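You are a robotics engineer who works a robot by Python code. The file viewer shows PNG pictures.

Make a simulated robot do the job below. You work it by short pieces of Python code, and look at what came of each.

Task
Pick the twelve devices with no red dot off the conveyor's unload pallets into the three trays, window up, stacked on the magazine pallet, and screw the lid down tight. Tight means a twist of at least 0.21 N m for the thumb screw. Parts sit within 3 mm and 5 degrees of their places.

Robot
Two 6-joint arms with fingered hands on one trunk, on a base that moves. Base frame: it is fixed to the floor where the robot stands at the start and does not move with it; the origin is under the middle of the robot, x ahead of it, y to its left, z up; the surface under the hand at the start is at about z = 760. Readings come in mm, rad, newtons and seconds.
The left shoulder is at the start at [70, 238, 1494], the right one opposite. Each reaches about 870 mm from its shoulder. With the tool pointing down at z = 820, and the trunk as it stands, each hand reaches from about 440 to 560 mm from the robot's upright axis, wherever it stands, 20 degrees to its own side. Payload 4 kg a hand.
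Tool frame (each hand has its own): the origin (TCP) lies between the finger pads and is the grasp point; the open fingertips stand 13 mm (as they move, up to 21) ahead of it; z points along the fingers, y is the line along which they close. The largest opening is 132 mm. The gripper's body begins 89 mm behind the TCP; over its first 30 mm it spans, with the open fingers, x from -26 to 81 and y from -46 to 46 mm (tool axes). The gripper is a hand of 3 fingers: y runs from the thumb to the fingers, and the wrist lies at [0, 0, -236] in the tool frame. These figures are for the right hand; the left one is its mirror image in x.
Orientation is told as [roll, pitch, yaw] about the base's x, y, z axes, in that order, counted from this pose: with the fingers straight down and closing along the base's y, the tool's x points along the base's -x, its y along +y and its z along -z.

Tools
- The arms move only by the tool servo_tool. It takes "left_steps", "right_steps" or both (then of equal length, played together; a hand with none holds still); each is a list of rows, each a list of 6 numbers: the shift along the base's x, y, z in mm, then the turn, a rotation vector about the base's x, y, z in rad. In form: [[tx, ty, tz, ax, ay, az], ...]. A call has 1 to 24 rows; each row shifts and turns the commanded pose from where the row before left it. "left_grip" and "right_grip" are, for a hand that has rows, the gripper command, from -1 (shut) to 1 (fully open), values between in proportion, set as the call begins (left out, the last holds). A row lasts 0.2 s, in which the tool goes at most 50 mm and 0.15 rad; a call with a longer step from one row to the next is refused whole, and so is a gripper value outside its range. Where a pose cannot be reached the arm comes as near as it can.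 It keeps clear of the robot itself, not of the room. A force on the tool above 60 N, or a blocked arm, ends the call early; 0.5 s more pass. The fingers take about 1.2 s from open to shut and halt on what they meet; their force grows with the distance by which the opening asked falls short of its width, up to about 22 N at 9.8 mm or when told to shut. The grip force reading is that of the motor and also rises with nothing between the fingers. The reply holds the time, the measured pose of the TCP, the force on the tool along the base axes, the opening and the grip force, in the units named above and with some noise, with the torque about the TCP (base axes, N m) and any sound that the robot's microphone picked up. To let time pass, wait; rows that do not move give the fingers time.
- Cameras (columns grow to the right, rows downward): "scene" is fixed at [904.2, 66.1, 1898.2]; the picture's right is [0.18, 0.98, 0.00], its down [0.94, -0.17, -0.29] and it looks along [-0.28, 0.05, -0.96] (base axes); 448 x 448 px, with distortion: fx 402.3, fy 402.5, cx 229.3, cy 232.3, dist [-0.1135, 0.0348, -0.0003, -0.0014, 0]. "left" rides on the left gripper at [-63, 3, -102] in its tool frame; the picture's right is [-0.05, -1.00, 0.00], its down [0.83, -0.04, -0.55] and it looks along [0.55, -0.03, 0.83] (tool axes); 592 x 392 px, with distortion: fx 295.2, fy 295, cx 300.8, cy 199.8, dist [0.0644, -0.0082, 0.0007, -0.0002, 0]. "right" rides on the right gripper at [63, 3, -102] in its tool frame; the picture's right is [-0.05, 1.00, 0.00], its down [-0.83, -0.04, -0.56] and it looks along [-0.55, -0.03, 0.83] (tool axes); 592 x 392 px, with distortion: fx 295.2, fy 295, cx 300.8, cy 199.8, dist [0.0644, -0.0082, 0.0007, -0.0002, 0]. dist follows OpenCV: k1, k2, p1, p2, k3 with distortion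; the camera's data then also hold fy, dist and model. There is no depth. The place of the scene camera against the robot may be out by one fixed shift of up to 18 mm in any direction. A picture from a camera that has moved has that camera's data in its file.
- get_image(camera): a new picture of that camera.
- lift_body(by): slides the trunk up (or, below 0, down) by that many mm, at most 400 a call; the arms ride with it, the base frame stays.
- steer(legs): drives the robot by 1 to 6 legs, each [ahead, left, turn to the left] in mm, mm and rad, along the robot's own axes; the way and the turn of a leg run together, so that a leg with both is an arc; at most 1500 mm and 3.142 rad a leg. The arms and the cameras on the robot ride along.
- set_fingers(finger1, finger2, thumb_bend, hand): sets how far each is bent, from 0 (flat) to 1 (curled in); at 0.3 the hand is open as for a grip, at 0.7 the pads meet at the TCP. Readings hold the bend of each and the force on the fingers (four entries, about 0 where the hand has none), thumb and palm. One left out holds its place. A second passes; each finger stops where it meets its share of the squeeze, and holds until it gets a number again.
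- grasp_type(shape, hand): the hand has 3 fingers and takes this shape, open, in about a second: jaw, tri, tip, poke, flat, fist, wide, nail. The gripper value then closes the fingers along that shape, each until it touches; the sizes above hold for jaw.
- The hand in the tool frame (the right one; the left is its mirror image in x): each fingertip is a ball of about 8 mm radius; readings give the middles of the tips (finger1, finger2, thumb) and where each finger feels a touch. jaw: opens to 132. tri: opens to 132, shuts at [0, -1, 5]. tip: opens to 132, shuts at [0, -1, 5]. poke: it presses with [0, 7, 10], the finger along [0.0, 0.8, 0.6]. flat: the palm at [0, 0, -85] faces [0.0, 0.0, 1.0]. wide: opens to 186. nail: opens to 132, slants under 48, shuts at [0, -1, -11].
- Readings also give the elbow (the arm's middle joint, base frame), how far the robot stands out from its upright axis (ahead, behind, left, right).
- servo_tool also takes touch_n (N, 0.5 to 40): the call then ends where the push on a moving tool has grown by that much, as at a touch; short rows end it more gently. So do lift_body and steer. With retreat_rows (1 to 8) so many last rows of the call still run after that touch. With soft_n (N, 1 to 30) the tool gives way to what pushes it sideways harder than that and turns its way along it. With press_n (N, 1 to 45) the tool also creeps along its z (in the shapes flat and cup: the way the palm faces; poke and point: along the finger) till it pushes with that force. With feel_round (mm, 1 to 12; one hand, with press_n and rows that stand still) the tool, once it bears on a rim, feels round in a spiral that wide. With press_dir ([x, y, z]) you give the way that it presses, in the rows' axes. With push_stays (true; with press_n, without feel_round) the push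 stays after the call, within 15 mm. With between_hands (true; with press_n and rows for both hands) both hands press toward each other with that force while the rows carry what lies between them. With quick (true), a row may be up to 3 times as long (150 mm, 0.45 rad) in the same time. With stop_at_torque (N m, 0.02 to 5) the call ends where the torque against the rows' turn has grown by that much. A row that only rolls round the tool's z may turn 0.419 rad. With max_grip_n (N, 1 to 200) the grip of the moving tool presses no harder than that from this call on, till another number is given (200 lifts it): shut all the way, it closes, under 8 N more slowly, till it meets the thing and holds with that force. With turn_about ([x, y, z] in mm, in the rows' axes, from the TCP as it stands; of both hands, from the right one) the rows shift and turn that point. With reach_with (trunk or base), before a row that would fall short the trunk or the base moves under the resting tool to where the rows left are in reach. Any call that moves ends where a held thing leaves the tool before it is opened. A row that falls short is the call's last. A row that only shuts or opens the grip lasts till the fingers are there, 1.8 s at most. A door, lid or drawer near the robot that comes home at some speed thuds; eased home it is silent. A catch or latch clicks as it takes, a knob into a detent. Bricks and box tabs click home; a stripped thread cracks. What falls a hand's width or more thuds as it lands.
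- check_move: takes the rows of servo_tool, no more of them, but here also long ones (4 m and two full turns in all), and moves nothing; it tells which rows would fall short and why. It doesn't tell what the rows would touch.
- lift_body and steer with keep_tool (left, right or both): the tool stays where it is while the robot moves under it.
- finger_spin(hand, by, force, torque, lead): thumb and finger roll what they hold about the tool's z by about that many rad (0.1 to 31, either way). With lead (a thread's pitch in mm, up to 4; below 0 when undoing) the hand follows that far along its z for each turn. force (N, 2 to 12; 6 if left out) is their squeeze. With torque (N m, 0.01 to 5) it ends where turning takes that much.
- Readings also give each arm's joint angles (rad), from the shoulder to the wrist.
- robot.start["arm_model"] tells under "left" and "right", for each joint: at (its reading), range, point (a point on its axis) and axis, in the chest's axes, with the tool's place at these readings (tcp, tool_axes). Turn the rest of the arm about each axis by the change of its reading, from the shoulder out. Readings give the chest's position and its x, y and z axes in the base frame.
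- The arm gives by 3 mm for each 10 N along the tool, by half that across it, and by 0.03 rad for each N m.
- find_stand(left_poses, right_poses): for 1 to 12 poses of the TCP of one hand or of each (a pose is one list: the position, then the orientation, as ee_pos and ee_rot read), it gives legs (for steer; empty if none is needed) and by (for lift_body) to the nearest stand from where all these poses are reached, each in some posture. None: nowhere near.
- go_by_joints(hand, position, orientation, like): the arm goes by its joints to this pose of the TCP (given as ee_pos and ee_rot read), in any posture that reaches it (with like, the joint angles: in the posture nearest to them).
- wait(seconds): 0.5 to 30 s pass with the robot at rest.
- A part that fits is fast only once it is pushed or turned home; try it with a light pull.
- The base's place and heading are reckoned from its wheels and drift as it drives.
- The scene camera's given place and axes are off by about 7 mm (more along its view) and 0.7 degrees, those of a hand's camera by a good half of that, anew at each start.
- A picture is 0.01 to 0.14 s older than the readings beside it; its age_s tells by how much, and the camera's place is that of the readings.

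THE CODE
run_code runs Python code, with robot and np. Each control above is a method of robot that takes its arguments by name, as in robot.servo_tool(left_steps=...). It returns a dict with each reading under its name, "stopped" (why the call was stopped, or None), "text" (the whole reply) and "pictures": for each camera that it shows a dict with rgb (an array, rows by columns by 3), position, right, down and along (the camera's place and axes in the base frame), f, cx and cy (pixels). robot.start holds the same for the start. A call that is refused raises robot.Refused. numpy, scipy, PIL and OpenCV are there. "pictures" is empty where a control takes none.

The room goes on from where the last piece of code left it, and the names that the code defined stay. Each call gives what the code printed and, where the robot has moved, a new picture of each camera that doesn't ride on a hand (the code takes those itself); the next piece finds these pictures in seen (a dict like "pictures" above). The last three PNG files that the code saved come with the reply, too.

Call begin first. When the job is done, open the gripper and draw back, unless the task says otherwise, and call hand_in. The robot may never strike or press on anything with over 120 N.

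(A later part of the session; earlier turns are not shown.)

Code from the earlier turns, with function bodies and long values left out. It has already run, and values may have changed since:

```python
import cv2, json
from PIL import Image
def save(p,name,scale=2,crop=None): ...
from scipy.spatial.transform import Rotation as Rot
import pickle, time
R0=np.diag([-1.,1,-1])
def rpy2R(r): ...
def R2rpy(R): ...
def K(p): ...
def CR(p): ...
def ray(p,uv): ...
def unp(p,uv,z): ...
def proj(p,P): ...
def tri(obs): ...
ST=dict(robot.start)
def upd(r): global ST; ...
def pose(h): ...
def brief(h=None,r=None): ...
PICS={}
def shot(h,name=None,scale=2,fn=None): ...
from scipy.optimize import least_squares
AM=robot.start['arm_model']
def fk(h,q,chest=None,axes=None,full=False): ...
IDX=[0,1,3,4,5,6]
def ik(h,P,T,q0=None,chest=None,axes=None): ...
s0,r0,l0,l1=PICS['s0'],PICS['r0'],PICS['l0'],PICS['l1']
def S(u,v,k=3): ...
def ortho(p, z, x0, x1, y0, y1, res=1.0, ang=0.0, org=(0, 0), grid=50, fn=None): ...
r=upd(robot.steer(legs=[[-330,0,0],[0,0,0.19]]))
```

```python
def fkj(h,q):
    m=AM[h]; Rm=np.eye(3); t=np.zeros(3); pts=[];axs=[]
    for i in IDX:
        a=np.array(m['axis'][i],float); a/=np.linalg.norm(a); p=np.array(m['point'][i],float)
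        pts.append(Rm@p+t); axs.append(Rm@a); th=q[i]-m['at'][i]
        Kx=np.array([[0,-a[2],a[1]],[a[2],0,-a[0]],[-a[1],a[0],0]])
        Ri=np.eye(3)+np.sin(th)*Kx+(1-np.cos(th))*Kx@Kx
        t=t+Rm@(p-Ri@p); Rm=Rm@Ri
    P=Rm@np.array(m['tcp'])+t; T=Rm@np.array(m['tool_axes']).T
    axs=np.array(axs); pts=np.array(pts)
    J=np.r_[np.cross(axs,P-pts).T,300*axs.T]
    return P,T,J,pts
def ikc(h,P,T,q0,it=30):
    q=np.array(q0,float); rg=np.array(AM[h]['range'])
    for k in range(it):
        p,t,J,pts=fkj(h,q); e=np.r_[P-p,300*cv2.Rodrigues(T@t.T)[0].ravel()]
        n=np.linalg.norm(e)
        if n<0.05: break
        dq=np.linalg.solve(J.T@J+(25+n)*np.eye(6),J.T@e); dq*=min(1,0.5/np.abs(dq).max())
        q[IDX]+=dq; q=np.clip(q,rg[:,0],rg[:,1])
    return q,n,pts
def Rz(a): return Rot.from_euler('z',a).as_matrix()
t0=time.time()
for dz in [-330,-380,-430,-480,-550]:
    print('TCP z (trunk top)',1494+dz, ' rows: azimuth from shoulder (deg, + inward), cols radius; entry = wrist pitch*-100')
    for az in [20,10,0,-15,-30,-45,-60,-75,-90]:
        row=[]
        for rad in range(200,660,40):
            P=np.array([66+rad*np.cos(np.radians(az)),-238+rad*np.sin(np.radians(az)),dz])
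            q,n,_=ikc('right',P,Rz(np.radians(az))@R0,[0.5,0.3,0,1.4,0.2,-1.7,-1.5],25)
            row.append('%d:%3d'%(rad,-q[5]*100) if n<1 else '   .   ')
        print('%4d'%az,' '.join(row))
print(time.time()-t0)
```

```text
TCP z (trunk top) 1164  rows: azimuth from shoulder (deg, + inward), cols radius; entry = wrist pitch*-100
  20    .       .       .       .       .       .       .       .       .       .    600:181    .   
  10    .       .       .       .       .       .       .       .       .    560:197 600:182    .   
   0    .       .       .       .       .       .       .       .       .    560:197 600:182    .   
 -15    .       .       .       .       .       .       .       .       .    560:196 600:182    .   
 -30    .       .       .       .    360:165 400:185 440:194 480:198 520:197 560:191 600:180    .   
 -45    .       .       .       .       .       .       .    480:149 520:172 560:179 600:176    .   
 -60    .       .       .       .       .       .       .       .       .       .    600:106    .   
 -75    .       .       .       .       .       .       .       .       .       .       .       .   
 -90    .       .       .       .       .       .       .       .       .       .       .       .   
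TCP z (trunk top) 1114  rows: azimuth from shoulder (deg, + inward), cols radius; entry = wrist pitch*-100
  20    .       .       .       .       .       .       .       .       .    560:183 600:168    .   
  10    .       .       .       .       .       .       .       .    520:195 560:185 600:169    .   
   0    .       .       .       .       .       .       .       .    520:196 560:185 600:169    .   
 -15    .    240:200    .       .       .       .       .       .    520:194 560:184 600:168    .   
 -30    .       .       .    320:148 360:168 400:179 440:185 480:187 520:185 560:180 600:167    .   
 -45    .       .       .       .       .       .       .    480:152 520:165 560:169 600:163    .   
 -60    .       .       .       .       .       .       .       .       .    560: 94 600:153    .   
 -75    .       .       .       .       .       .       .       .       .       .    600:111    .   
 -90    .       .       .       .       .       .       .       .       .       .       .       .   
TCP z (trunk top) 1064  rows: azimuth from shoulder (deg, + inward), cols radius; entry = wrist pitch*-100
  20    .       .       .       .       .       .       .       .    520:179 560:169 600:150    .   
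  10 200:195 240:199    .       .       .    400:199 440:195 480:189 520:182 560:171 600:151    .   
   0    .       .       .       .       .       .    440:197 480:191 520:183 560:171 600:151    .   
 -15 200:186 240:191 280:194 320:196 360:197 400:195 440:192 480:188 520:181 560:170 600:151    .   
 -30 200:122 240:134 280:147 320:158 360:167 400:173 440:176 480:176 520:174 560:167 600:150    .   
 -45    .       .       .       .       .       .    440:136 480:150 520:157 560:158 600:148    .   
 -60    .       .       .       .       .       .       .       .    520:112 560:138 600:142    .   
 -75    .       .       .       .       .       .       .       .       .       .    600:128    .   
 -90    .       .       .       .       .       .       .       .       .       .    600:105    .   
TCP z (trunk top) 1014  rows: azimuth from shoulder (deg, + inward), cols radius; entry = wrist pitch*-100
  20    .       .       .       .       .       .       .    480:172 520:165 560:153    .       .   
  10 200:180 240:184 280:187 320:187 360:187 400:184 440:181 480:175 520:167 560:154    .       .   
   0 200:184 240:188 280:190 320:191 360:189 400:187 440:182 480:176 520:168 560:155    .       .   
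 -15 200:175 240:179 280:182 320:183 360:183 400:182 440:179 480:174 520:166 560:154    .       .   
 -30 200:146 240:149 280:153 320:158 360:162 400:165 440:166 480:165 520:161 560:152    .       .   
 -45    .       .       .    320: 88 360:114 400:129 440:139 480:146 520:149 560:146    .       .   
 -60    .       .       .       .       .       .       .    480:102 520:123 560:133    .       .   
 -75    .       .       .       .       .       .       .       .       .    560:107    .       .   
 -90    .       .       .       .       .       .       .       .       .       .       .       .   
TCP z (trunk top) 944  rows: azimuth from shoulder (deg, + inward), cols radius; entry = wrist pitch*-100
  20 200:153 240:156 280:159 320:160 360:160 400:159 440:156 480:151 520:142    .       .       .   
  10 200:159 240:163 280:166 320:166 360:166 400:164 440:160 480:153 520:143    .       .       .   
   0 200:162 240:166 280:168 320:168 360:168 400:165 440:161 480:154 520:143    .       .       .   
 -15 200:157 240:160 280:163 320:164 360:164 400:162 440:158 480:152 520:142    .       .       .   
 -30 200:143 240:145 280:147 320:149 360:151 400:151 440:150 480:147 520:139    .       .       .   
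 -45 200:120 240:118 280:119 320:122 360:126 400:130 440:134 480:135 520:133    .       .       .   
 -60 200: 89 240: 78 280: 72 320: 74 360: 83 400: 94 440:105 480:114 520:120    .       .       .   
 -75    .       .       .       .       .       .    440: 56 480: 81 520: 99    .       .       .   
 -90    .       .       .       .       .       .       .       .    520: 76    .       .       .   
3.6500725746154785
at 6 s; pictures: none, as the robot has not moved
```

```python
CMD={}
def rows_to(P0,T0,P1,T1,step=30,astep=0.12,minrows=1):
    d=P1-P0; rv=Rot.from_matrix(T1@T0.T).as_rotvec()
    n=int(max(minrows,np.ceil(np.linalg.norm(d)/step),np.ceil(np.linalg.norm(rv)/astep)))
    return [list(map(float,np.r_[d/n,rv/n]))]*n
def chestTf():
    return np.array(ST['chest position'],float),CRo(np.array(ST['chest axes']).T)
def CRo(M):
    u,s,vt=np.linalg.svd(M); return u@vt
def pathcheck(h,P0,T0,rows):
    c,A=chestTf(); q=np.array(ST[h+'_joint angles'],float); P=P0.copy();T=T0.copy(); worst=0
    for r_ in rows:
        P=P+np.array(r_[:3]); T=Rot.from_rotvec(r_[3:]).as_matrix()@T
        q,n,_=ikc(h,A.T@(P-c),A.T@T,q); worst=max(worst,n)
    return worst,q
def goto(h,P=None,rpy=None,T=None,step=30,astep=0.12,grip=None,check=True,verbose=False,hold=0,**kw):
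    P0,T0=pose(h); P1=P0 if P is None else np.array(P,float); T1=T if T is not None else (T0 if rpy is None else rpy2R(rpy))
    rows=rows_to(P0,T0,P1,T1,step,astep)
    if check:
        w,q=pathcheck(h,P0,T0,rows)
        if w>3: raise RuntimeError('path unreachable %.1f q=%s'%(w,np.round(q,2)))
    rows=rows+[[0]*6]*hold
    for i in range(0,len(rows),24):
        a={h+'_steps':rows[i:i+24]}
        if grip is not None: a[h+'_grip']=grip
        r=upd(robot.servo_tool(**a,**kw))
        for ln in r['text'].split('\n'):
            if not any(ln.startswith(s) for s in ['time_s','left_','right_','trunk travel','robot x','stands out','chest ','left joints allow','right joints allow']): print('  >>',ln)
        if r['stopped']: break
    if verbose: brief(h)
    return r
c,A=chestTf()
goto('left',c+A@np.array([200,270,-600]),rpy=[0,0,0.195],step=40,verbose=True)
goto('left',c+A@np.array([110,270,-800]),rpy=[0,0,0.195],step=40,verbose=True)
print(ST['left_elbow'],ST['stands out'])
goto('right',c+A@np.array([520,-180,-520]),rpy=[0,-0.35,0.195],step=40,verbose=True)
shot('right','r2');
```

```text
left pos [-188.3, 306.8, 894.0] rot [-0.002, -0.005, 0.197] F [-0.5, -0.4, 0.1] T [0.0, 0.02, -0.01] w 132.0 g 0.0 q [-0.674, 0.171, 0.0, 2.032, 0.138, -1.347, 1.648]
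  t 7.5 stopped None base [-328.2, -2.6, 0.195] chest [-330.9, 1.3, 1492.8]
left pos [-275.1, 283.6, 692.6] rot [0.001, 0.009, 0.195] F [0.1, -0.1, 0.1] T [0.01, -0.01, 0.02] w 132.0 g 0.0 q [-0.494, 0.059, 0.0, 1.147, 0.086, -0.66, 1.531]
  t 9.6 stopped None base [-328.2, -2.6, 0.195] chest [-330.7, 1.0, 1492.8]
[-436.9, 244.7, 1201.9] [645.0, 249.0, 350.0, 299.0]
  >> right hand out of reach, approached as far as the arm can: row 4 (row 4: the arm would meet the robot's body; short by 37.0 mm and 0.07 rad)
right pos [241.9, -70.9, 1040.8] rot [0.006, -0.209, 0.195] F [-0.9, 0.6, 0.6] T [0.04, 0.01, 0.0] w 131.9 g 0.1 q [0.297, -0.164, 0.0, 1.597, -0.161, -1.684, -1.573]
  t 11.5 stopped None base [-328.2, -2.6, 0.195] chest [-330.4, 0.2, 1493.8]
at 12 s; pictures: scene, r2.png
```

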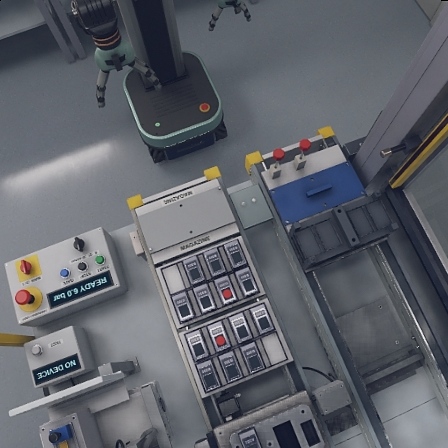

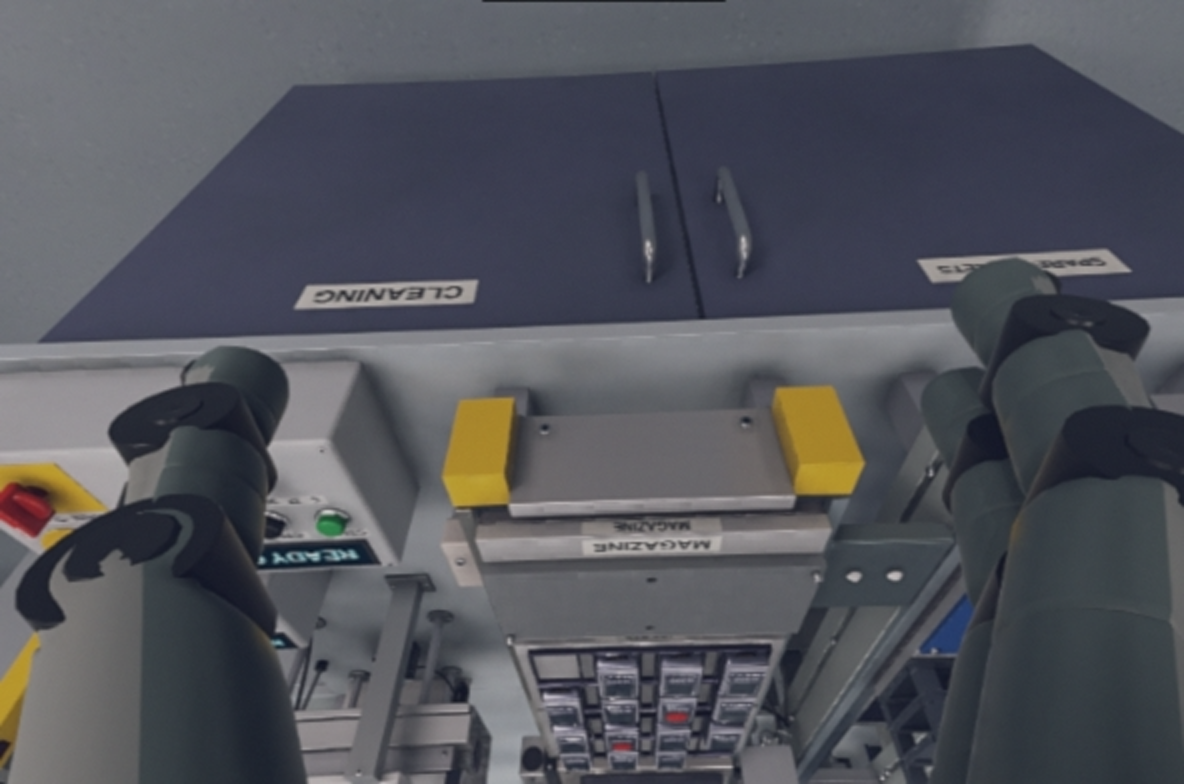

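```python
ANG=0.192
def toC(P): P=np.array(P,float); return P@Rz(ANG)
def toW(P): P=np.array(P,float); return P@Rz(ANG).T
r1,r2=PICS['r1'],PICS['r2']
for n,a,b in [('bl',(345,175),(294,86)),('bm',(655,165),(655,72)),('br',(976,144),(1032,44)),('lab',(333,305),(295,309)),('lab',(489,300),(474,303)),('lab2',(884,269),(919,260)),('h',(645,284),(648,281)),('h',(726,280),(740,276)),('yel',(472,348),(460,400)),('yel',(459,393),(445,472)),('hole',(644,506),(651,580)),('hole',(644,577),(650,628))]:
    X,e=tri([(r1,S(*a,2)),(r2,S(*b,2))]); print(n,np.round(toC(X),1),e)
X,e=tri([(r1,S(345,175,2)),(r2,S(294,86,2))])
# table edge
for p,uv in [(r1,(690,303)),(r1,(690,312)),(r2,(703,320)),(r2,(703,332))]:
    print(toC(unp(p,S(*uv,2),760)))
for uv in [(330,690),(740,685),(720,548)]:
    print('scene',toC(unp(s0,S(*uv),760)))
```

```text
bl [ 457.1 -592.1  111. ] [[-0.2, -0.1], [0.3, 0.1]]
bm [468.  -27.9  88.9] [[-0.5, 0.1], [0.6, -0.1]]
br [461.5 524.4 120.6] [[-0.3, 0.2], [0.4, -0.2]]
lab [ 455.6 -394.2  693.6] [[-0.5, -0.1], [0.5, 0.1]]
lab [ 456.2 -236.4  694.8] [[-0.1, -0.0], [0.1, 0.0]]
lab2 [455.8 163.8 665.4] [[-0.6, 0.2], [0.7, -0.2]]
h [453.5 -79.2 677.8] [[-0.5, 0.1], [0.6, -0.1]]
h [453.6   3.2 677.4] [[-0.5, 0.1], [0.5, -0.1]]
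yel [ 433.2 -222.4  839. ] [[0.3, 0.0], [-0.3, 0.0]]
yel [ 436.3 -222.   899. ] [[-0.5, -0.0], [0.6, -0.0]]
hole [515.  -95.  936.2] [[-0.5, 0.0], [0.5, -0.0]]
hole [591.4 -95.4 935.7] [[-0.2, 0.0], [0.2, -0.0]]
[439.03073849 -42.6470426  760.        ]
[447.81458194 -42.32751625 760.        ]
[435.81641547 -42.91968619 760.        ]
[447.94471095 -42.01497266 760.        ]
scene [ 446.79909501 -312.85751705  760.        ]
scene [591.16959675  68.11903554 760.        ]
scene [447.82861741 104.52273169 760.        ]
at 12 s; pictures: none, as the robot has not moved
```

```python
sc=seen['scene']; PICS['s1']=sc
X,e=tri([(sc,(204.5,107)),(PICS['l2'],S(700,259,2))]); print(X,e)
b=ST['robot x, y, heading']
o1=ortho(sc,X[2]-15,-400,400,-400,400,1.3,ang=b[2],org=b[:2]); o2=ortho(sc,60,-400,400,-400,400,1.3,ang=b[2],org=b[:2])
Image.fromarray(np.hstack([o1,o2])).save('o.png')
ims=[]
for sh in ['tip','nail','tri']:
    r=upd(robot.grasp_type(shape=sh,hand='right')); print(sh,r['right_width'],r['right_fingertips'],r['right_bend'])
    for g in [0,-0.25,-0.4,-0.5,-0.7,-1]:
        r=upd(robot.servo_tool(right_steps=[[0]*6],right_grip=g)); print('  ',g,r['right_width'],r['right_fingertips'],r['right_bend'])
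        if g in(-0.25,-0.5) and sh!='tri': ims.append(shot('right')['rgb'])
save(np.vstack([np.hstack(ims[:2]),np.hstack(ims[2:])]),'f.png',1.2)
```

```text
[-197.16340034  148.724949    276.29940522] [[-0.6, -0.4], [-0.6, -1.0]]
tip 131.9 [[12.6, 74.1, 5.3], [-12.0, 74.4, 5.4], [0.7, -75.1, 4.6]] [0.3, 0.3, 0.3]
   0 66.4 [[11.7, 39.9, 4.8], [-11.7, 40.4, 4.8], [0.4, -42.5, 4.0]] [0.5, 0.5, 0.5]
   -0.25 50.2 [[11.7, 33.2, 4.8], [-11.2, 32.9, 5.3], [0.5, -33.8, 4.5]] [0.55, 0.55, 0.55]
   -0.4 39.5 [[12.6, 26.7, 4.9], [-11.3, 26.5, 5.0], [-0.2, -29.1, 4.3]] [0.58, 0.58, 0.58]
   -0.5 30.9 [[12.2, 24.2, 5.2], [-11.9, 23.8, 4.4], [-0.7, -24.5, 3.3]] [0.61, 0.61, 0.61]
   -0.7 20.4 [[12.3, 19.0, 5.2], [-12.7, 18.4, 5.4], [0.4, -19.0, 4.5]] [0.64, 0.64, 0.64]
   -1 0.0 [[12.3, 3.2, 3.8], [-12.0, 3.1, 3.8], [-0.1, -3.2, 1.8]] [0.72, 0.72, 0.71]
nail 131.7 [[11.8, 66.7, 7.7], [-12.2, 66.4, 8.1], [-0.8, -70.2, 5.2]] [0.34, 0.34, 0.32]
   0 67.6 [[12.1, 34.9, 1.1], [-12.2, 35.5, 0.9], [0.3, -34.5, 2.5]] [0.55, 0.55, 0.52]
   -0.25 49.6 [[12.7, 33.0, -10.7], [-12.6, 33.1, -10.3], [0.4, -34.3, -10.6]] [0.58, 0.58, 0.42]
   -0.4 39.9 [[11.3, 27.9, -11.3], [-12.4, 27.4, -10.8], [-0.8, -28.0, -12.0]] [0.62, 0.62, 0.47]
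   -0.5 32.7 [[12.1, 24.8, -9.8], [-11.6, 23.8, -11.3], [0.2, -25.3, -12.0]] [0.65, 0.65, 0.49]
   -0.7 20.1 [[11.4, 17.0, -11.3], [-12.3, 18.0, -11.2], [0.1, -20.1, -12.1]] [0.7, 0.7, 0.52]
   -1 0.0 [[11.9, 4.0, -10.3], [-12.3, 4.1, -10.9], [1.2, -6.9, -11.9]] [0.76, 0.76, 0.87]
tri 123.5 [[12.5, 67.0, 7.3], [-11.7, 66.9, 7.5], [-0.7, -69.4, 5.6]] [0.34, 0.34, 0.33]
   0 65.2 [[12.4, 40.3, 5.8], [-12.1, 39.6, 4.7], [0.2, -41.0, 4.2]] [0.5, 0.5, 0.51]
   -0.25 46.6 [[12.3, 32.5, 5.1], [-12.4, 31.6, 5.1], [0.0, -30.4, 4.5]] [0.56, 0.56, 0.56]
   -0.4 37.7 [[11.8, 26.3, 4.5], [-12.0, 25.7, 4.4], [0.5, -26.6, 3.9]] [0.59, 0.59, 0.59]
   -0.5 32.6 [[12.2, 25.3, 4.3], [-12.3, 25.0, 4.6], [-0.2, -25.0, 3.7]] [0.6, 0.6, 0.6]
   -0.7 17.7 [[12.4, 17.3, 4.7], [-12.6, 16.8, 5.4], [1.2, -17.3, 4.0]] [0.64, 0.64, 0.65]
   -1 0.1 [[12.3, 1.1, 3.6], [-11.5, 1.5, 3.7], [0.2, -3.4, 2.2]] [0.73, 0.73, 0.72]
at 37 s; pictures: scene, o.png, f.png
```

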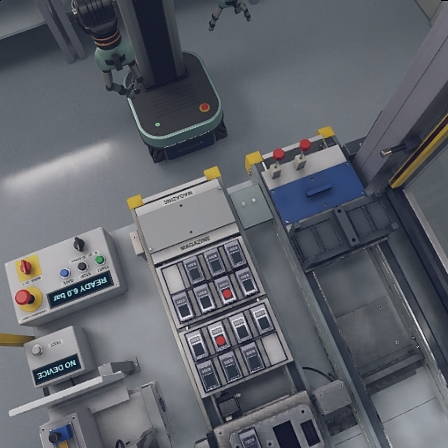

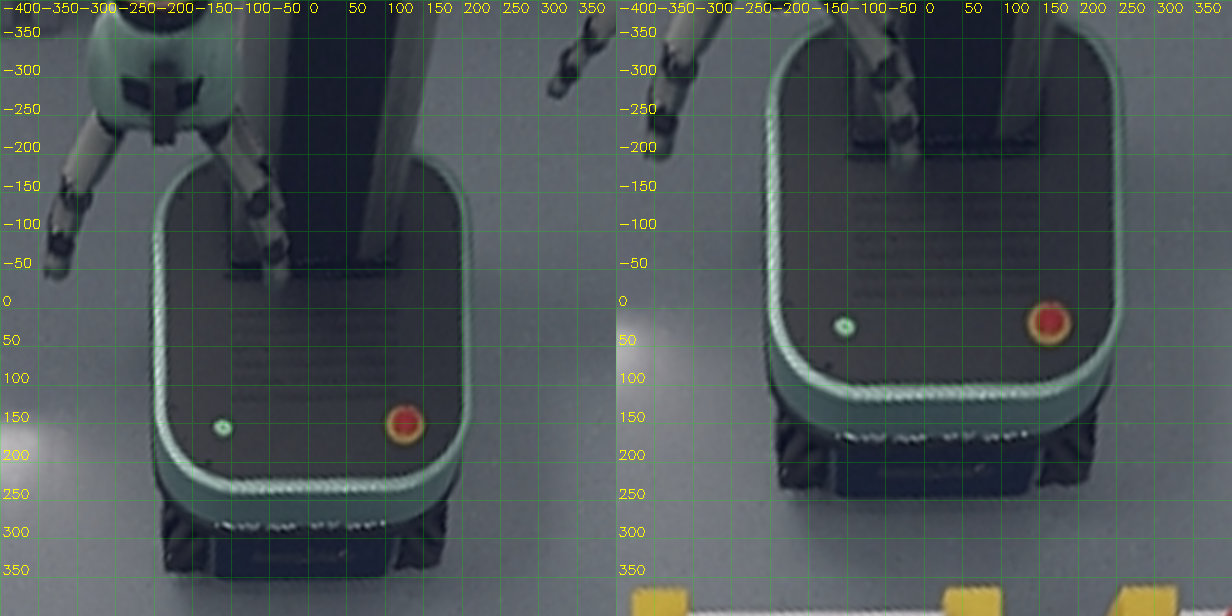

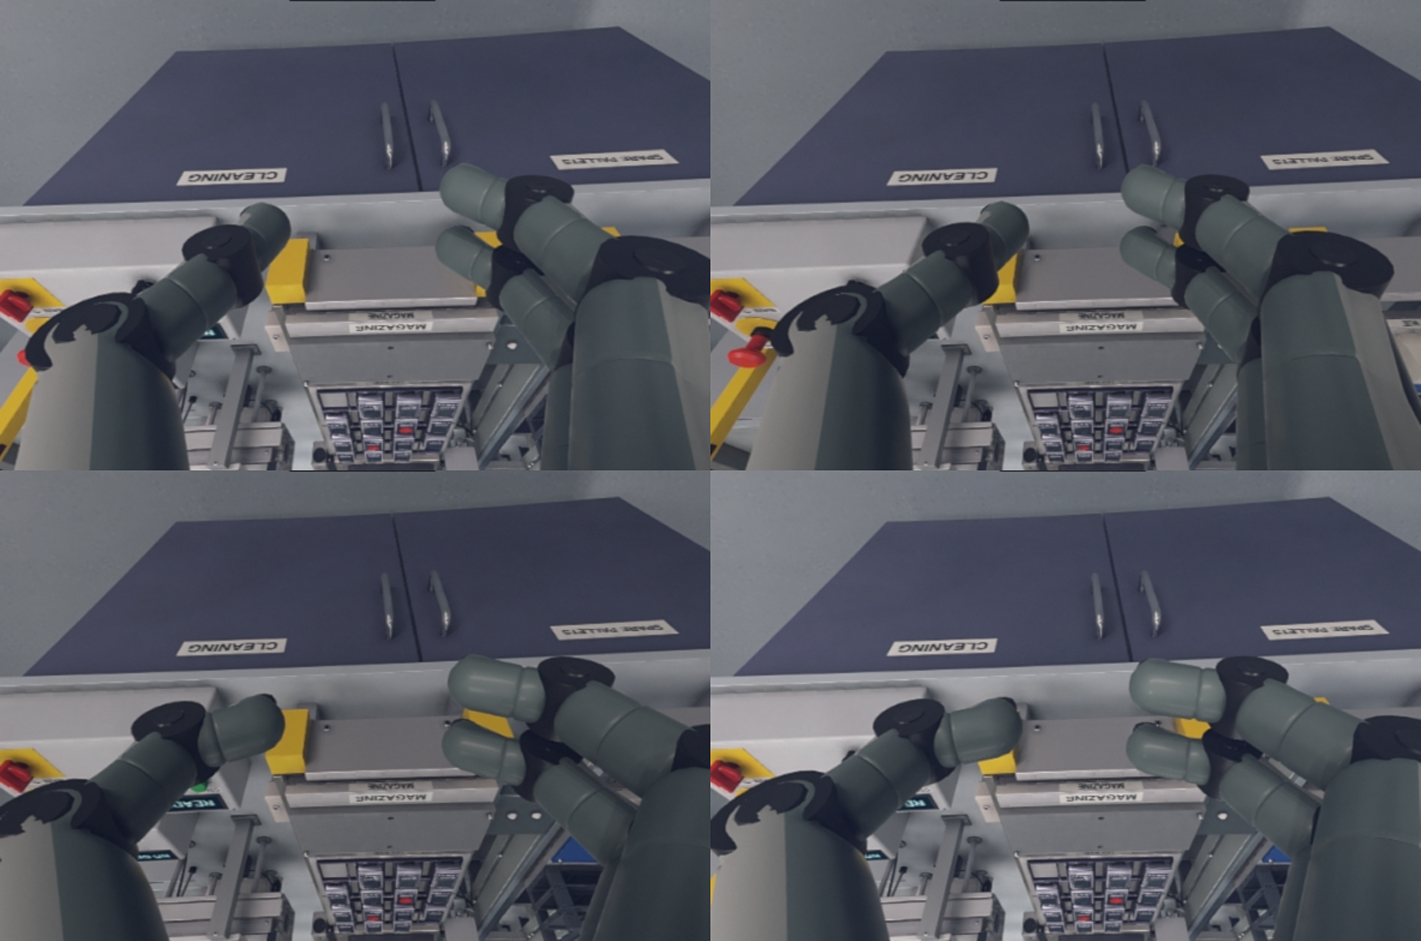

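```python
upd(robot.grasp_type(shape='jaw',hand='right'))
c,A=chestTf()
goto('right',c+A@np.array([590,-270,-400]),rpy=[0,0,0.195],step=40,verbose=True)
def baseC():
    b=ST['robot x, y, heading']; p=toC([b[0],b[1],0]); return np.array([p[0],p[1],b[2]-ANG])
def front(bc):
    th=bc[2]; return bc[0]+max(235*abs(np.cos(th))+190*abs(np.sin(th)),150*abs(np.cos(th))+210*abs(np.sin(th)))
def drive(x,y,th,**kw):
    assert front([x,y,th])<436, front([x,y,th])
    b=baseC(); d=np.array([x-b[0],y-b[1],0])@Rz(b[2]); dth=th-b[2]
    legs=[]
    if abs(dth)>0.01:
        if front([b[0],b[1],0.68])<430:  # turn first
            d=np.array([x-b[0],y-b[1],0])@Rz(th); legs=[[0,0,dth],[d[0],d[1],0]]
        else:
            assert front([x,y,0.68])<436
            legs=[[d[0],d[1],0],[0,0,dth]]
    else: legs=[[d[0],d[1],0]]
    legs=[list(map(float,l)) for l in legs if max(abs(l[0]),abs(l[1]),abs(l[2])*100)>0.5]
    r=upd(robot.steer(legs=legs,**kw))
    for ln in r['text'].split('\n'):
        if not any(ln.startswith(s) for s in ['time_s','left_','right_','trunk travel','robot x','stands out','chest ','left joints allow','right joints allow']): print('  >>',ln)
    print('base C',np.round(baseC(),3),'front',round(front(baseC())),'stopped',r['stopped'])
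    return r
def shoulderC(h='right'):
    c,A=chestTf(); return toC(c+A@np.array([66,-238 if h=='right' else 237,0]))
print(baseC(),shoulderC(),toC(pose('right')[0]))
drive(-40,130,0.2)
print(shoulderC(),toC(pose('right')[0])); brief()
shot('right','a0');
```

```text
right pos [302.5, -149.7, 1094.8] rot [-0.007, -0.003, 0.195] F [-0.7, 0.6, -0.3] T [0.0, -0.02, 0.01] w 131.7 g 0.1 q [0.634, 0.07, 0.0, 1.279, 0.052, -1.906, -1.595]
  t 39.3 stopped None base [-328.2, -2.6, 0.195] chest [-330.3, 0.1, 1493.8]
[-3.22665317e+02  6.00757287e+01  3.00000000e-03] [-257.36659137 -174.63722832 1493.73768487] [ 268.37529555 -204.67300931 1094.8       ]
base C [-46.993 138.716   0.207] front 222 stopped None
[  69.84957064  -81.62488024 1494.51536946] [ 590.00556927   -3.85723048 1093.9       ]
left pos [-73.2, 412.2, 692.6] rot [0.001, 0.009, 0.4] F [-0.2, 0.0, 0.3] T [-0.01, -0.03, -0.02] w 132.0 g 0.1 q [-0.492, 0.059, 0.0, 1.143, 0.086, -0.66, 1.531]
right pos [579.9, 108.8, 1093.9] rot [-0.005, -0.004, 0.404] F [-0.9, 0.8, -0.6] T [-0.01, -0.03, 0.01] w 131.7 g 0.1 q [0.634, 0.07, 0.0, 1.279, 0.054, -1.906, -1.593]
  t 42.7 stopped None base [-72.6, 127.2, 0.399] chest [-69.6, 126.5, 1494.7]
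at 43 s; pictures: scene, a0.png
```

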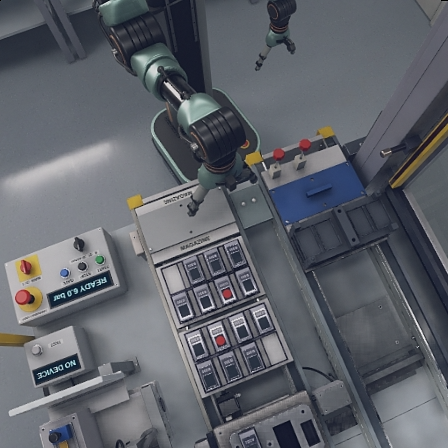

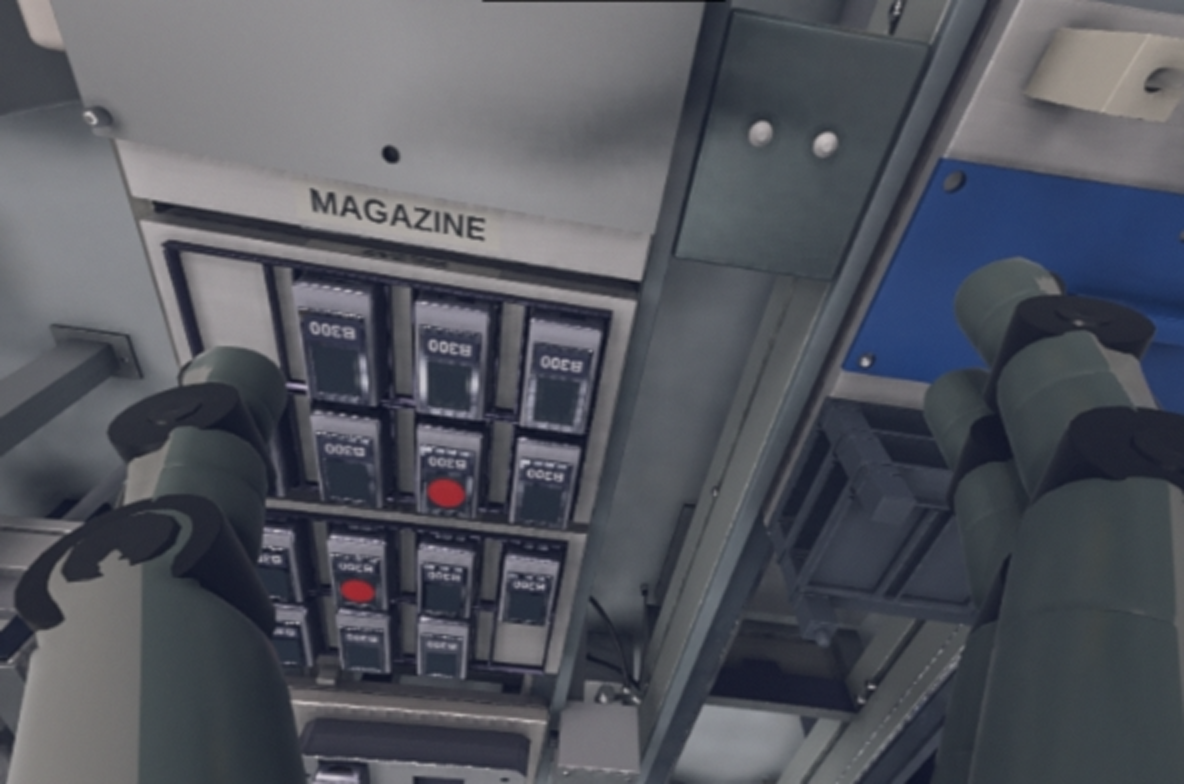

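```python
def TC(rpy): return Rz(ANG)@rpy2R(rpy)
def poseC(h='right'):
    P,T=pose(h); return toC(P),R2rpy(Rz(-ANG)@T)
def gc(P=None,rpy=None,h='right',**kw):
    return goto(h,None if P is None else toW(P),T=None if rpy is None else TC(rpy),**kw)
def settle(s=0.5): return upd(robot.wait(seconds=s))
views=[([600,-95,1090],[0,0,0]),([640,-95,1030],[0,0,0]),([620,-170,1030],[0,0,0.5]),([620,-30,1040],[0,0,-0.5]),([560,-95,1040],[0,0,0]),([500,-95,1030],[0,0,0]),
       ([520,-150,1020],[0.2,0,0.3]),([540,-60,1020],[-0.2,0,-0.4]),([560,-100,1020],[0,0,-1.0]),([560,-120,1020],[0,0,1.0]),([640,-110,1060],[0,-0.3,0.1]),([560,-110,1000],[0,0.2,0])]
for i,(P,rp) in enumerate(views):
    try:
        gc(P,rp); settle(); shot('right','b%d'%i,fn='tmp')
    except RuntimeError as e: print(i,e)
import os; os.remove('tmp.png')
ks=[k for k in PICS if k[0]=='b']; print(ks)
def montage(ks,fn,cols=3,scale=0.8):
    ims=[PICS[k]['rgb'].copy() if isinstance(k,str) else k for k in ks]
    for im,k in zip(ims,ks):
        if isinstance(k,str): cv2.putText(im,k,(4,16),0,.6,(255,255,0),2)
    while len(ims)%cols: ims.append(np.zeros_like(ims[0]))
    save(np.vstack([np.hstack(ims[i:i+cols]) for i in range(0,len(ims),cols)]),fn,scale)
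montage(ks,'m.png')
save(PICS['b1'],'b1.png',2.5)
```

```text
['b0', 'b1', 'b2', 'b3', 'b4', 'b5', 'b6', 'b7', 'b8', 'b9', 'b10', 'b11']
at 71 s; pictures: scene, m.png, b1.png
```

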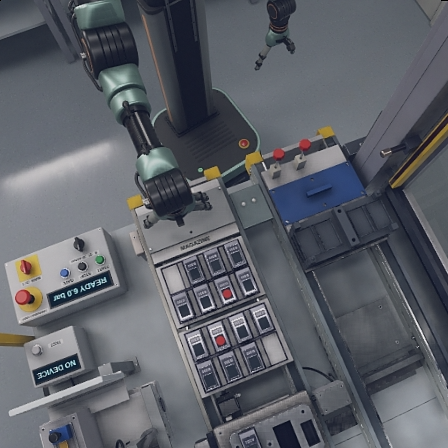

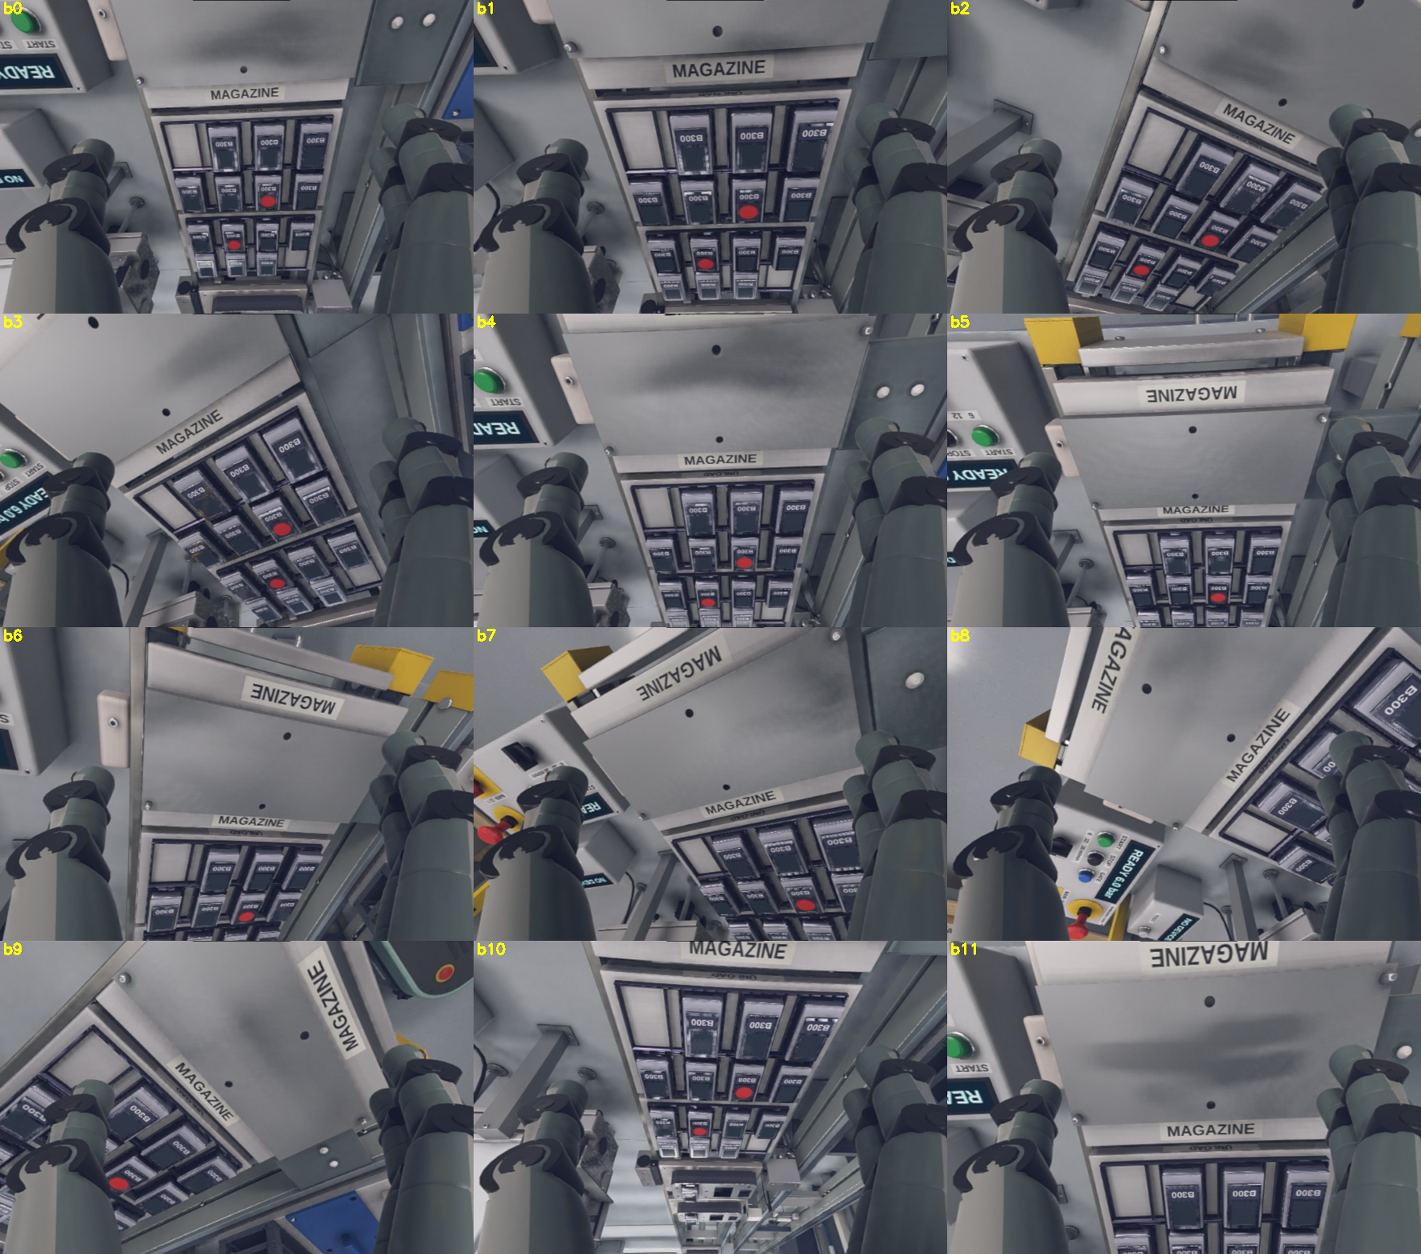

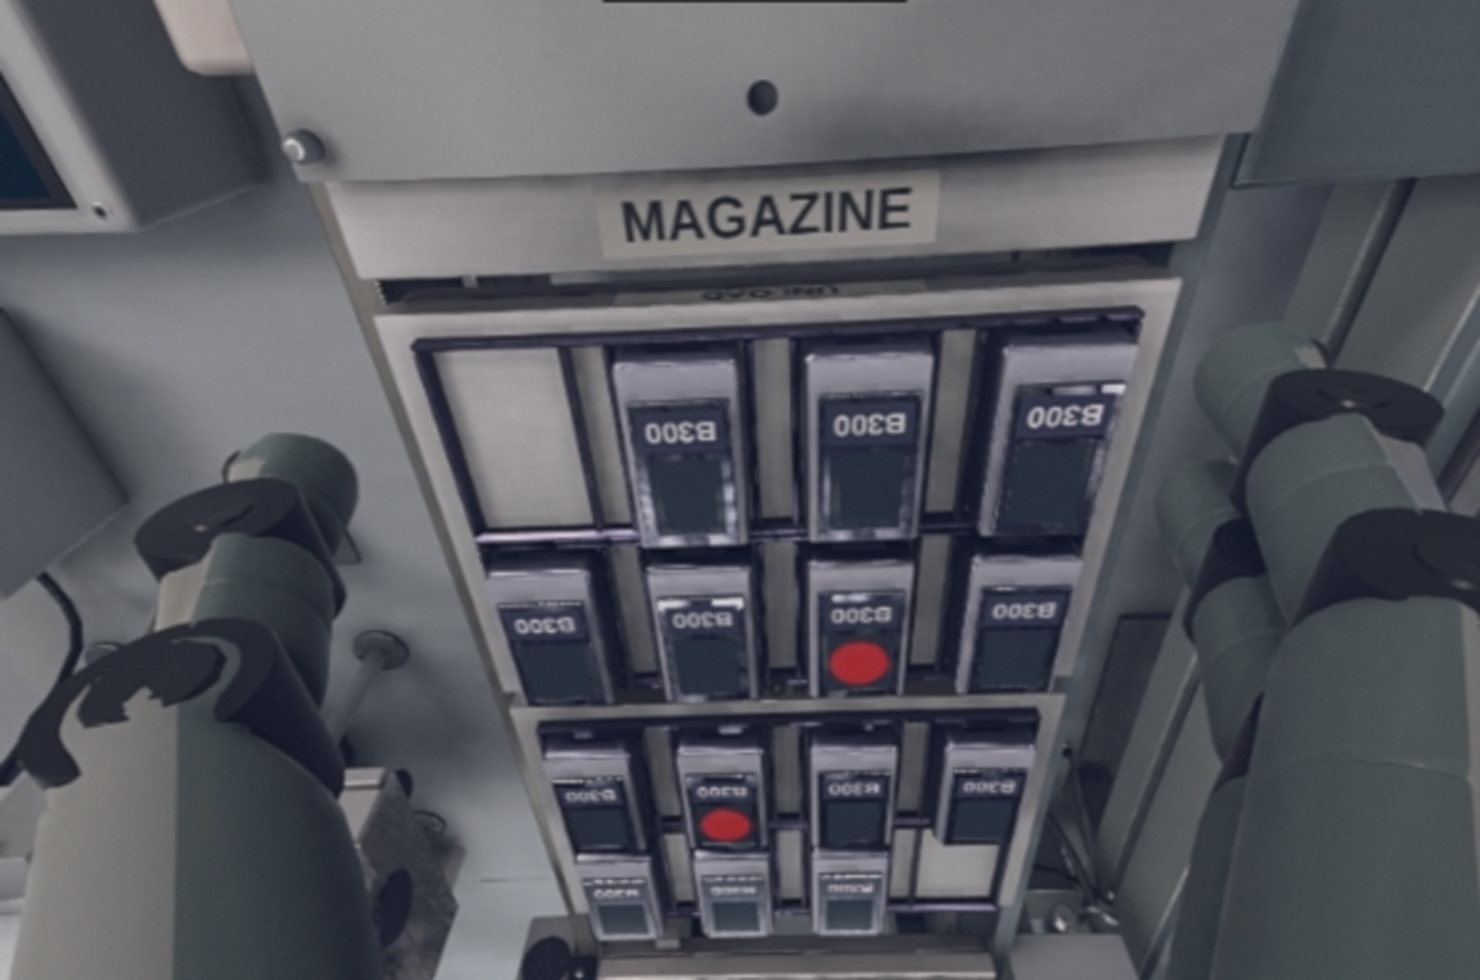

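```python
HE={'right':np.zeros(6),'left':np.zeros(6)}
DR=np.zeros(3)   # drift: map = Rz(DR[2])*(odoC - PIV) + PIV + DR[:2]
PIV=np.array([600.,0,0])
def o2m(P,d=None):
    d=DR if d is None else d; return (np.array(P,float)-PIV)@Rz(d[2]).T+PIV+np.array([d[0],d[1],0])
def m2o(P,d=None):
    d=DR if d is None else d; return (np.array(P,float)-PIV-np.array([d[0],d[1],0]))@Rz(d[2])+PIV
def cam(p,he=None,d=None,adj=None):
    if isinstance(p,str): p=PICS[p]
    he=HE.get(p.get('cam'),np.zeros(6)) if he is None else he
    d=p.get('DR',np.zeros(3)) if d is None else d
    M=CR(p); pos=np.array(p['position'])+M@he[:3]; M=M@cv2.Rodrigues(np.array(he[3:],float))[0]
    pos=o2m(toC(pos),d); M=Rz(d[2]-ANG)@M
    adj=p.get('adj') if adj is None else adj
    if adj is not None: pos=pos+adj[:3]; M=cv2.Rodrigues(np.array(adj[3:],float))[0]@M
    q=dict(p); q.update(position=pos,right=M[:,0],down=M[:,1],along=M[:,2]); return q
def fproj(pos,M,p,P):
    cc=(P-pos)@M; xn=cc[:,0]/cc[:,2]; yn=cc[:,1]/cc[:,2]
    k1,k2,p1,p2,k3=p['dist']; r2=xn*xn+yn*yn; d=1+k1*r2+k2*r2*r2+k3*r2**3
    return np.c_[p['f']*(xn*d+2*p1*xn*yn+p2*(r2+2*xn*xn))+p['cx'],p['fy']*(yn*d+p1*(r2+2*yn*yn)+2*p2*xn*yn)+p['cy']]
def patch(c,X,r,res=0.25):
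    im=ortho(c,X[2],X[0]-r,X[0]+r+res/2,X[1]-r,X[1]+r+res/2,res,grid=0)
    return im
def feat(im):
    im=im.astype('f4'); g=im.mean(2)
    return cv2.GaussianBlur(g,(0,0),1.5)
def match(tpl,c,X,search=6,res=0.25):
    r=(tpl.shape[0]-1)/2*res; im=feat(patch(c,X,r+search,res))
    m=cv2.matchTemplate(im,tpl,cv2.TM_CCOEFF_NORMED); i,j=np.unravel_index(m.argmax(),m.shape); s=m[i,j]
    if i in(0,m.shape[0]-1) or j in(0,m.shape[1]-1): return None,0
    di=.5*(m[i-1,j]-m[i+1,j])/(m[i-1,j]-2*s+m[i+1,j]); dj=.5*(m[i,j-1]-m[i,j+1])/(m[i,j-1]-2*s+m[i,j+1])
    return np.array(X)+np.array([(i+di)*res-search,(j+dj)*res-search,0]),s
cb={k:cam(k) for k in ks}
im=ortho(cb['b4'],934,480,820,-260,100,0.4,grid=20); im2=ortho(cb['b1'],934,480,820,-260,100,0.4,grid=20)
Image.fromarray(np.hstack([im,im2])).save('o.png')
M_=0.8
def MM(k,u,v): i=ks.index(k); return (u/M_-592*(i%3),v/M_-392*(i//3))
print(tri([(cb['b4'],MM('b4',716,349)),(cb['b5'],MM('b5',1192,429)),(cb['b8'],MM('b8',1146,688)),(cb['b9'],MM('b9',304,1035)),(cb['b11'],MM('b11',1209,1001))]))
print(tri([(cb['b4'],MM('b4',719,439)),(cb['b5'],MM('b5',1195,496)),(cb['b8'],MM('b8',1231,738)),(cb['b9'],MM('b9',229,1084)),(cb['b1'],MM('b1',717,31))]))
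print(tri([(cb['b4'],MM('b4',744,562)),(cb['b5'],MM('b5',1218,597)),(cb['b2'],MM('b2',1211,241)),(cb['b9'],MM('b9',119,1183)),(cb['b1'],MM('b1',748,212))]))
```

```text
(array([519.24793558, -90.93954617, 933.91329937]), [[0.2, 1.0], [0.2, -1.1], [-0.7, 0.4], [-0.8, 1.3], [-0.7, -0.8]])
(array([594.7281594 , -91.28106746, 935.91055336]), [[0.6, 0.3], [-0.2, -0.8], [-2.1, -0.1], [-0.7, 1.5], [-0.1, 1.1]])
(array([769.38545718, -65.57099896, 947.08220319]), [[0.5, 0.3], [-0.3, -0.4], [-1.1, -0.9], [-0.1, 2.3], [-0.3, -1.0]])
at 71 s; pictures: o.png
```

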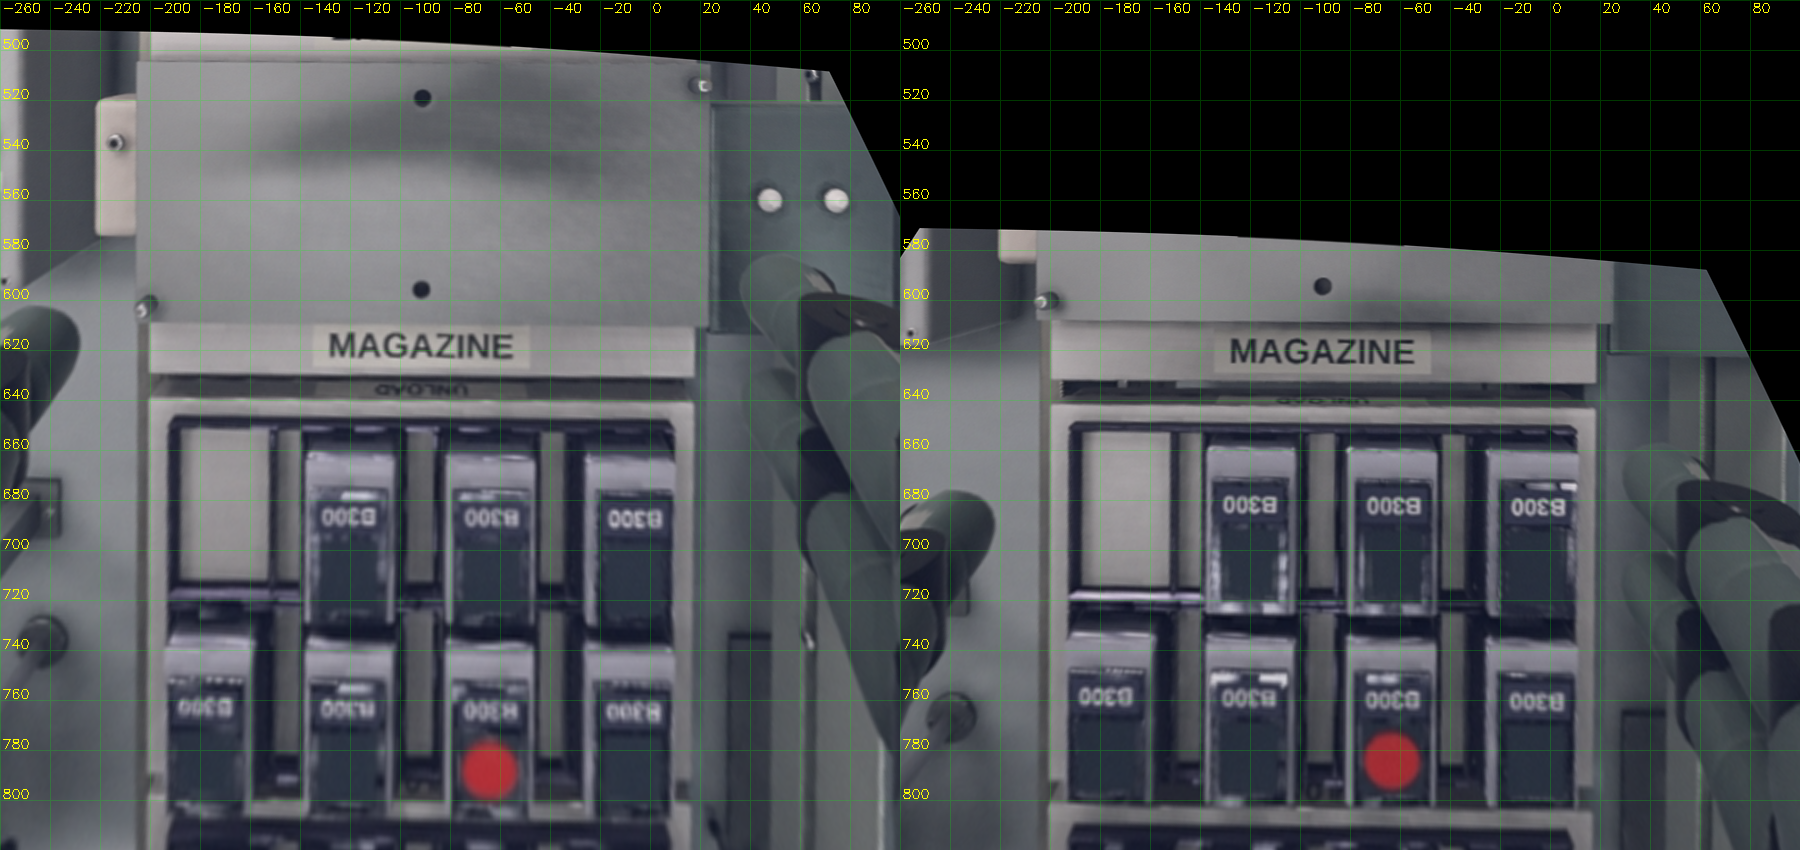

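```python
def seed(k,x,y,z0,z):
    c=cam(k); uv=proj(c,[x,y,z0]); return unp(c,uv,z)
LM={}
def addlm(n,k,X,r): LM[n]=dict(ref=k,X=np.array(X,float),r=r,uv=proj(cam(k),X),obs={})
addlm('H1','b4',seed('b4',519,-91,934,935),6); addlm('H2','b1',seed('b1',594.5,-91,934,935),6)
for n,y in [('M',-122),('GA',-97),('NE',-62)]: addlm(n,'b1',seed('b1',620.5,y,934,922),9)
addlm('R1','b1',seed('b1',784,-63.5,934,947),13)
addlm('W1','b4',seed('b4',560,48,934,927),7); addlm('W2','b4',seed('b4',560,74.5,934,927),7)
for i,y in enumerate([-120,-62.5,-5]): addlm('T0%d'%(i+1),'b1',seed('b1',682,y,934,947),10)
for i,y in enumerate([-177.5,-120,-63,-6]): addlm('T1%d'%i,'b1',seed('b1',759,y,934,947),10)
c5=cam('b5')
for n,uv in [('nM',(1228,392)),('nG',(1195,393)),('nE',(1156,395))]: addlm(n,'b5',unp(c5,MM('b5',*uv),922),9)
addlm('R2','b1',unp(cam('b1'),S(725,825,2.5),947),13)
def inimg(c,X,m=10):
    if (X-c['position'])@c['along']<20: return False
    u,v=proj(c,X); return m<u<592-m and m<v<392-m
def track(names,keys,search=7,thr=0.75):
    cs={k:cam(k) for k in set(keys)|{LM[n]['ref'] for n in names}}
    for n in names:
        L=LM[n]; cr=cs[L['ref']]; Xr=unp(cr,L['uv'],L['X'][2]); tpl=feat(patch(cr,Xr,L['r']))
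        L['obs'][L['ref']]=L['uv']
        for k in keys:
            if k==L['ref']: continue
            L['obs'].pop(k,None)
            if not inimg(cs[k],L['X']): continue
            X,s=match(tpl,cs[k],L['X'],search)
            if X is not None and s>thr: L['obs'][k]=proj(cs[k],X)
def BA(names,keys,fit_he=True,sp=0.35,sr=0.001,h='right',verbose=True):
    names=[n for n in names if len([k for k in LM[n]['obs'] if k in keys])>=2]
    base={k:(CR(PICS[k]),np.array(PICS[k]['position'])) for k in keys}
    ob={k:[(i,LM[n]['obs'][k]) for i,n in enumerate(names) if k in LM[n]['obs']] for k in keys}
    def f(x):
        he=x[:6] if fit_he else HE[h]; Xs=x[6:6+3*len(names)].reshape(-1,3); A=x[6+3*len(names):].reshape(-1,6); out=[]
        for j,k in enumerate(keys):
            if not ob[k]: continue
            c=cam(k,he=he,adj=A[j]*[1,1,1,.001,.001,.001]); M=np.stack([c['right'],c['down'],c['along']],1)
            out.append(((fproj(c['position'],M,c,Xs[[i for i,_ in ob[k]]])-np.array([u for _,u in ob[k]]))/0.35).ravel())
        out.append((A/[sp,sp,sp,sr*1000,sr*1000,sr*1000]).ravel()); out.append(x[:6]/[5,5,5,.01,.01,.01])
        return np.concatenate(out)
    x0=np.r_[HE[h],np.concatenate([LM[n]['X'] for n in names]),np.zeros(6*len(keys))]
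    s=least_squares(f,x0,loss='soft_l1',f_scale=1.5,x_scale='jac',max_nfev=25)
    x=s.x
    if fit_he: HE[h]=x[:6]
    for i,n in enumerate(names): LM[n]['X']=x[6+3*i:9+3*i]
    A=x[6+3*len(names):].reshape(-1,6)
    if verbose:
        nres=sum(len(v) for v in ob.values())*2
        cov=np.linalg.pinv(s.jac.T@s.jac)
        print('HE',np.round(x[:3],2),np.round(x[3:6],4),'sd',np.round(np.sqrt(np.diag(cov))[:6],4),'rms px',np.sqrt(np.mean(s.fun[:nres]**2))*.35,'med',np.median(np.abs(s.fun[:nres]))*.35)
        print('adj rms',np.round(np.sqrt((A**2).mean(0)),2))
        for n in names: print(n,np.round(LM[n]['X'],2),len(LM[n]['obs']))
    return A
t0=time.time()
for it in range(3):
    track(list(LM),ks,search=7 if it==0 else 3); A=BA(list(LM),ks,verbose=it==2)
print(time.time()-t0)
```

```text
HE [-0.18 -1.95  4.75] [-0.0017 -0.0011 -0.0059] sd [0.4414 0.6783 0.8452 0.0014 0.0019 0.0018] rms px 0.10366182409067662 med 0.05566029455482635
adj rms [0.16 0.34 0.37 0.49 0.4  0.49]
H1 [519.91 -91.58 932.18] 7
H2 [595.47 -91.61 932.04] 11
M [ 623.41 -123.51  922.62] 11
GA [623.29 -97.74 922.57] 11
NE [623.13 -61.71 922.56] 12
R1 [770.56 -65.06 942.37] 10
W1 [566.53  60.69 908.68] 5
W2 [566.51  89.91 908.16] 3
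T01 [ 676.21 -118.36  942.29] 11
T02 [675.86 -64.79 942.26] 9
T03 [675.42 -11.45 942.24] 12
T10 [ 748.84 -171.83  942.2 ] 11
T11 [ 750.25 -118.37  939.95] 2
T12 [747.01 -64.97 942.77] 3
T13 [747.21 -11.89 942.01] 8
nM [492.06 -60.68 922.72] 4
nG [491.53 -88.32 922.75] 5
nE [ 491.77 -121.3   922.69] 6
R2 [ 865.29 -118.67  942.  ] 6
19.907785654067993
at 71 s; pictures: none, as the robot has not moved
```

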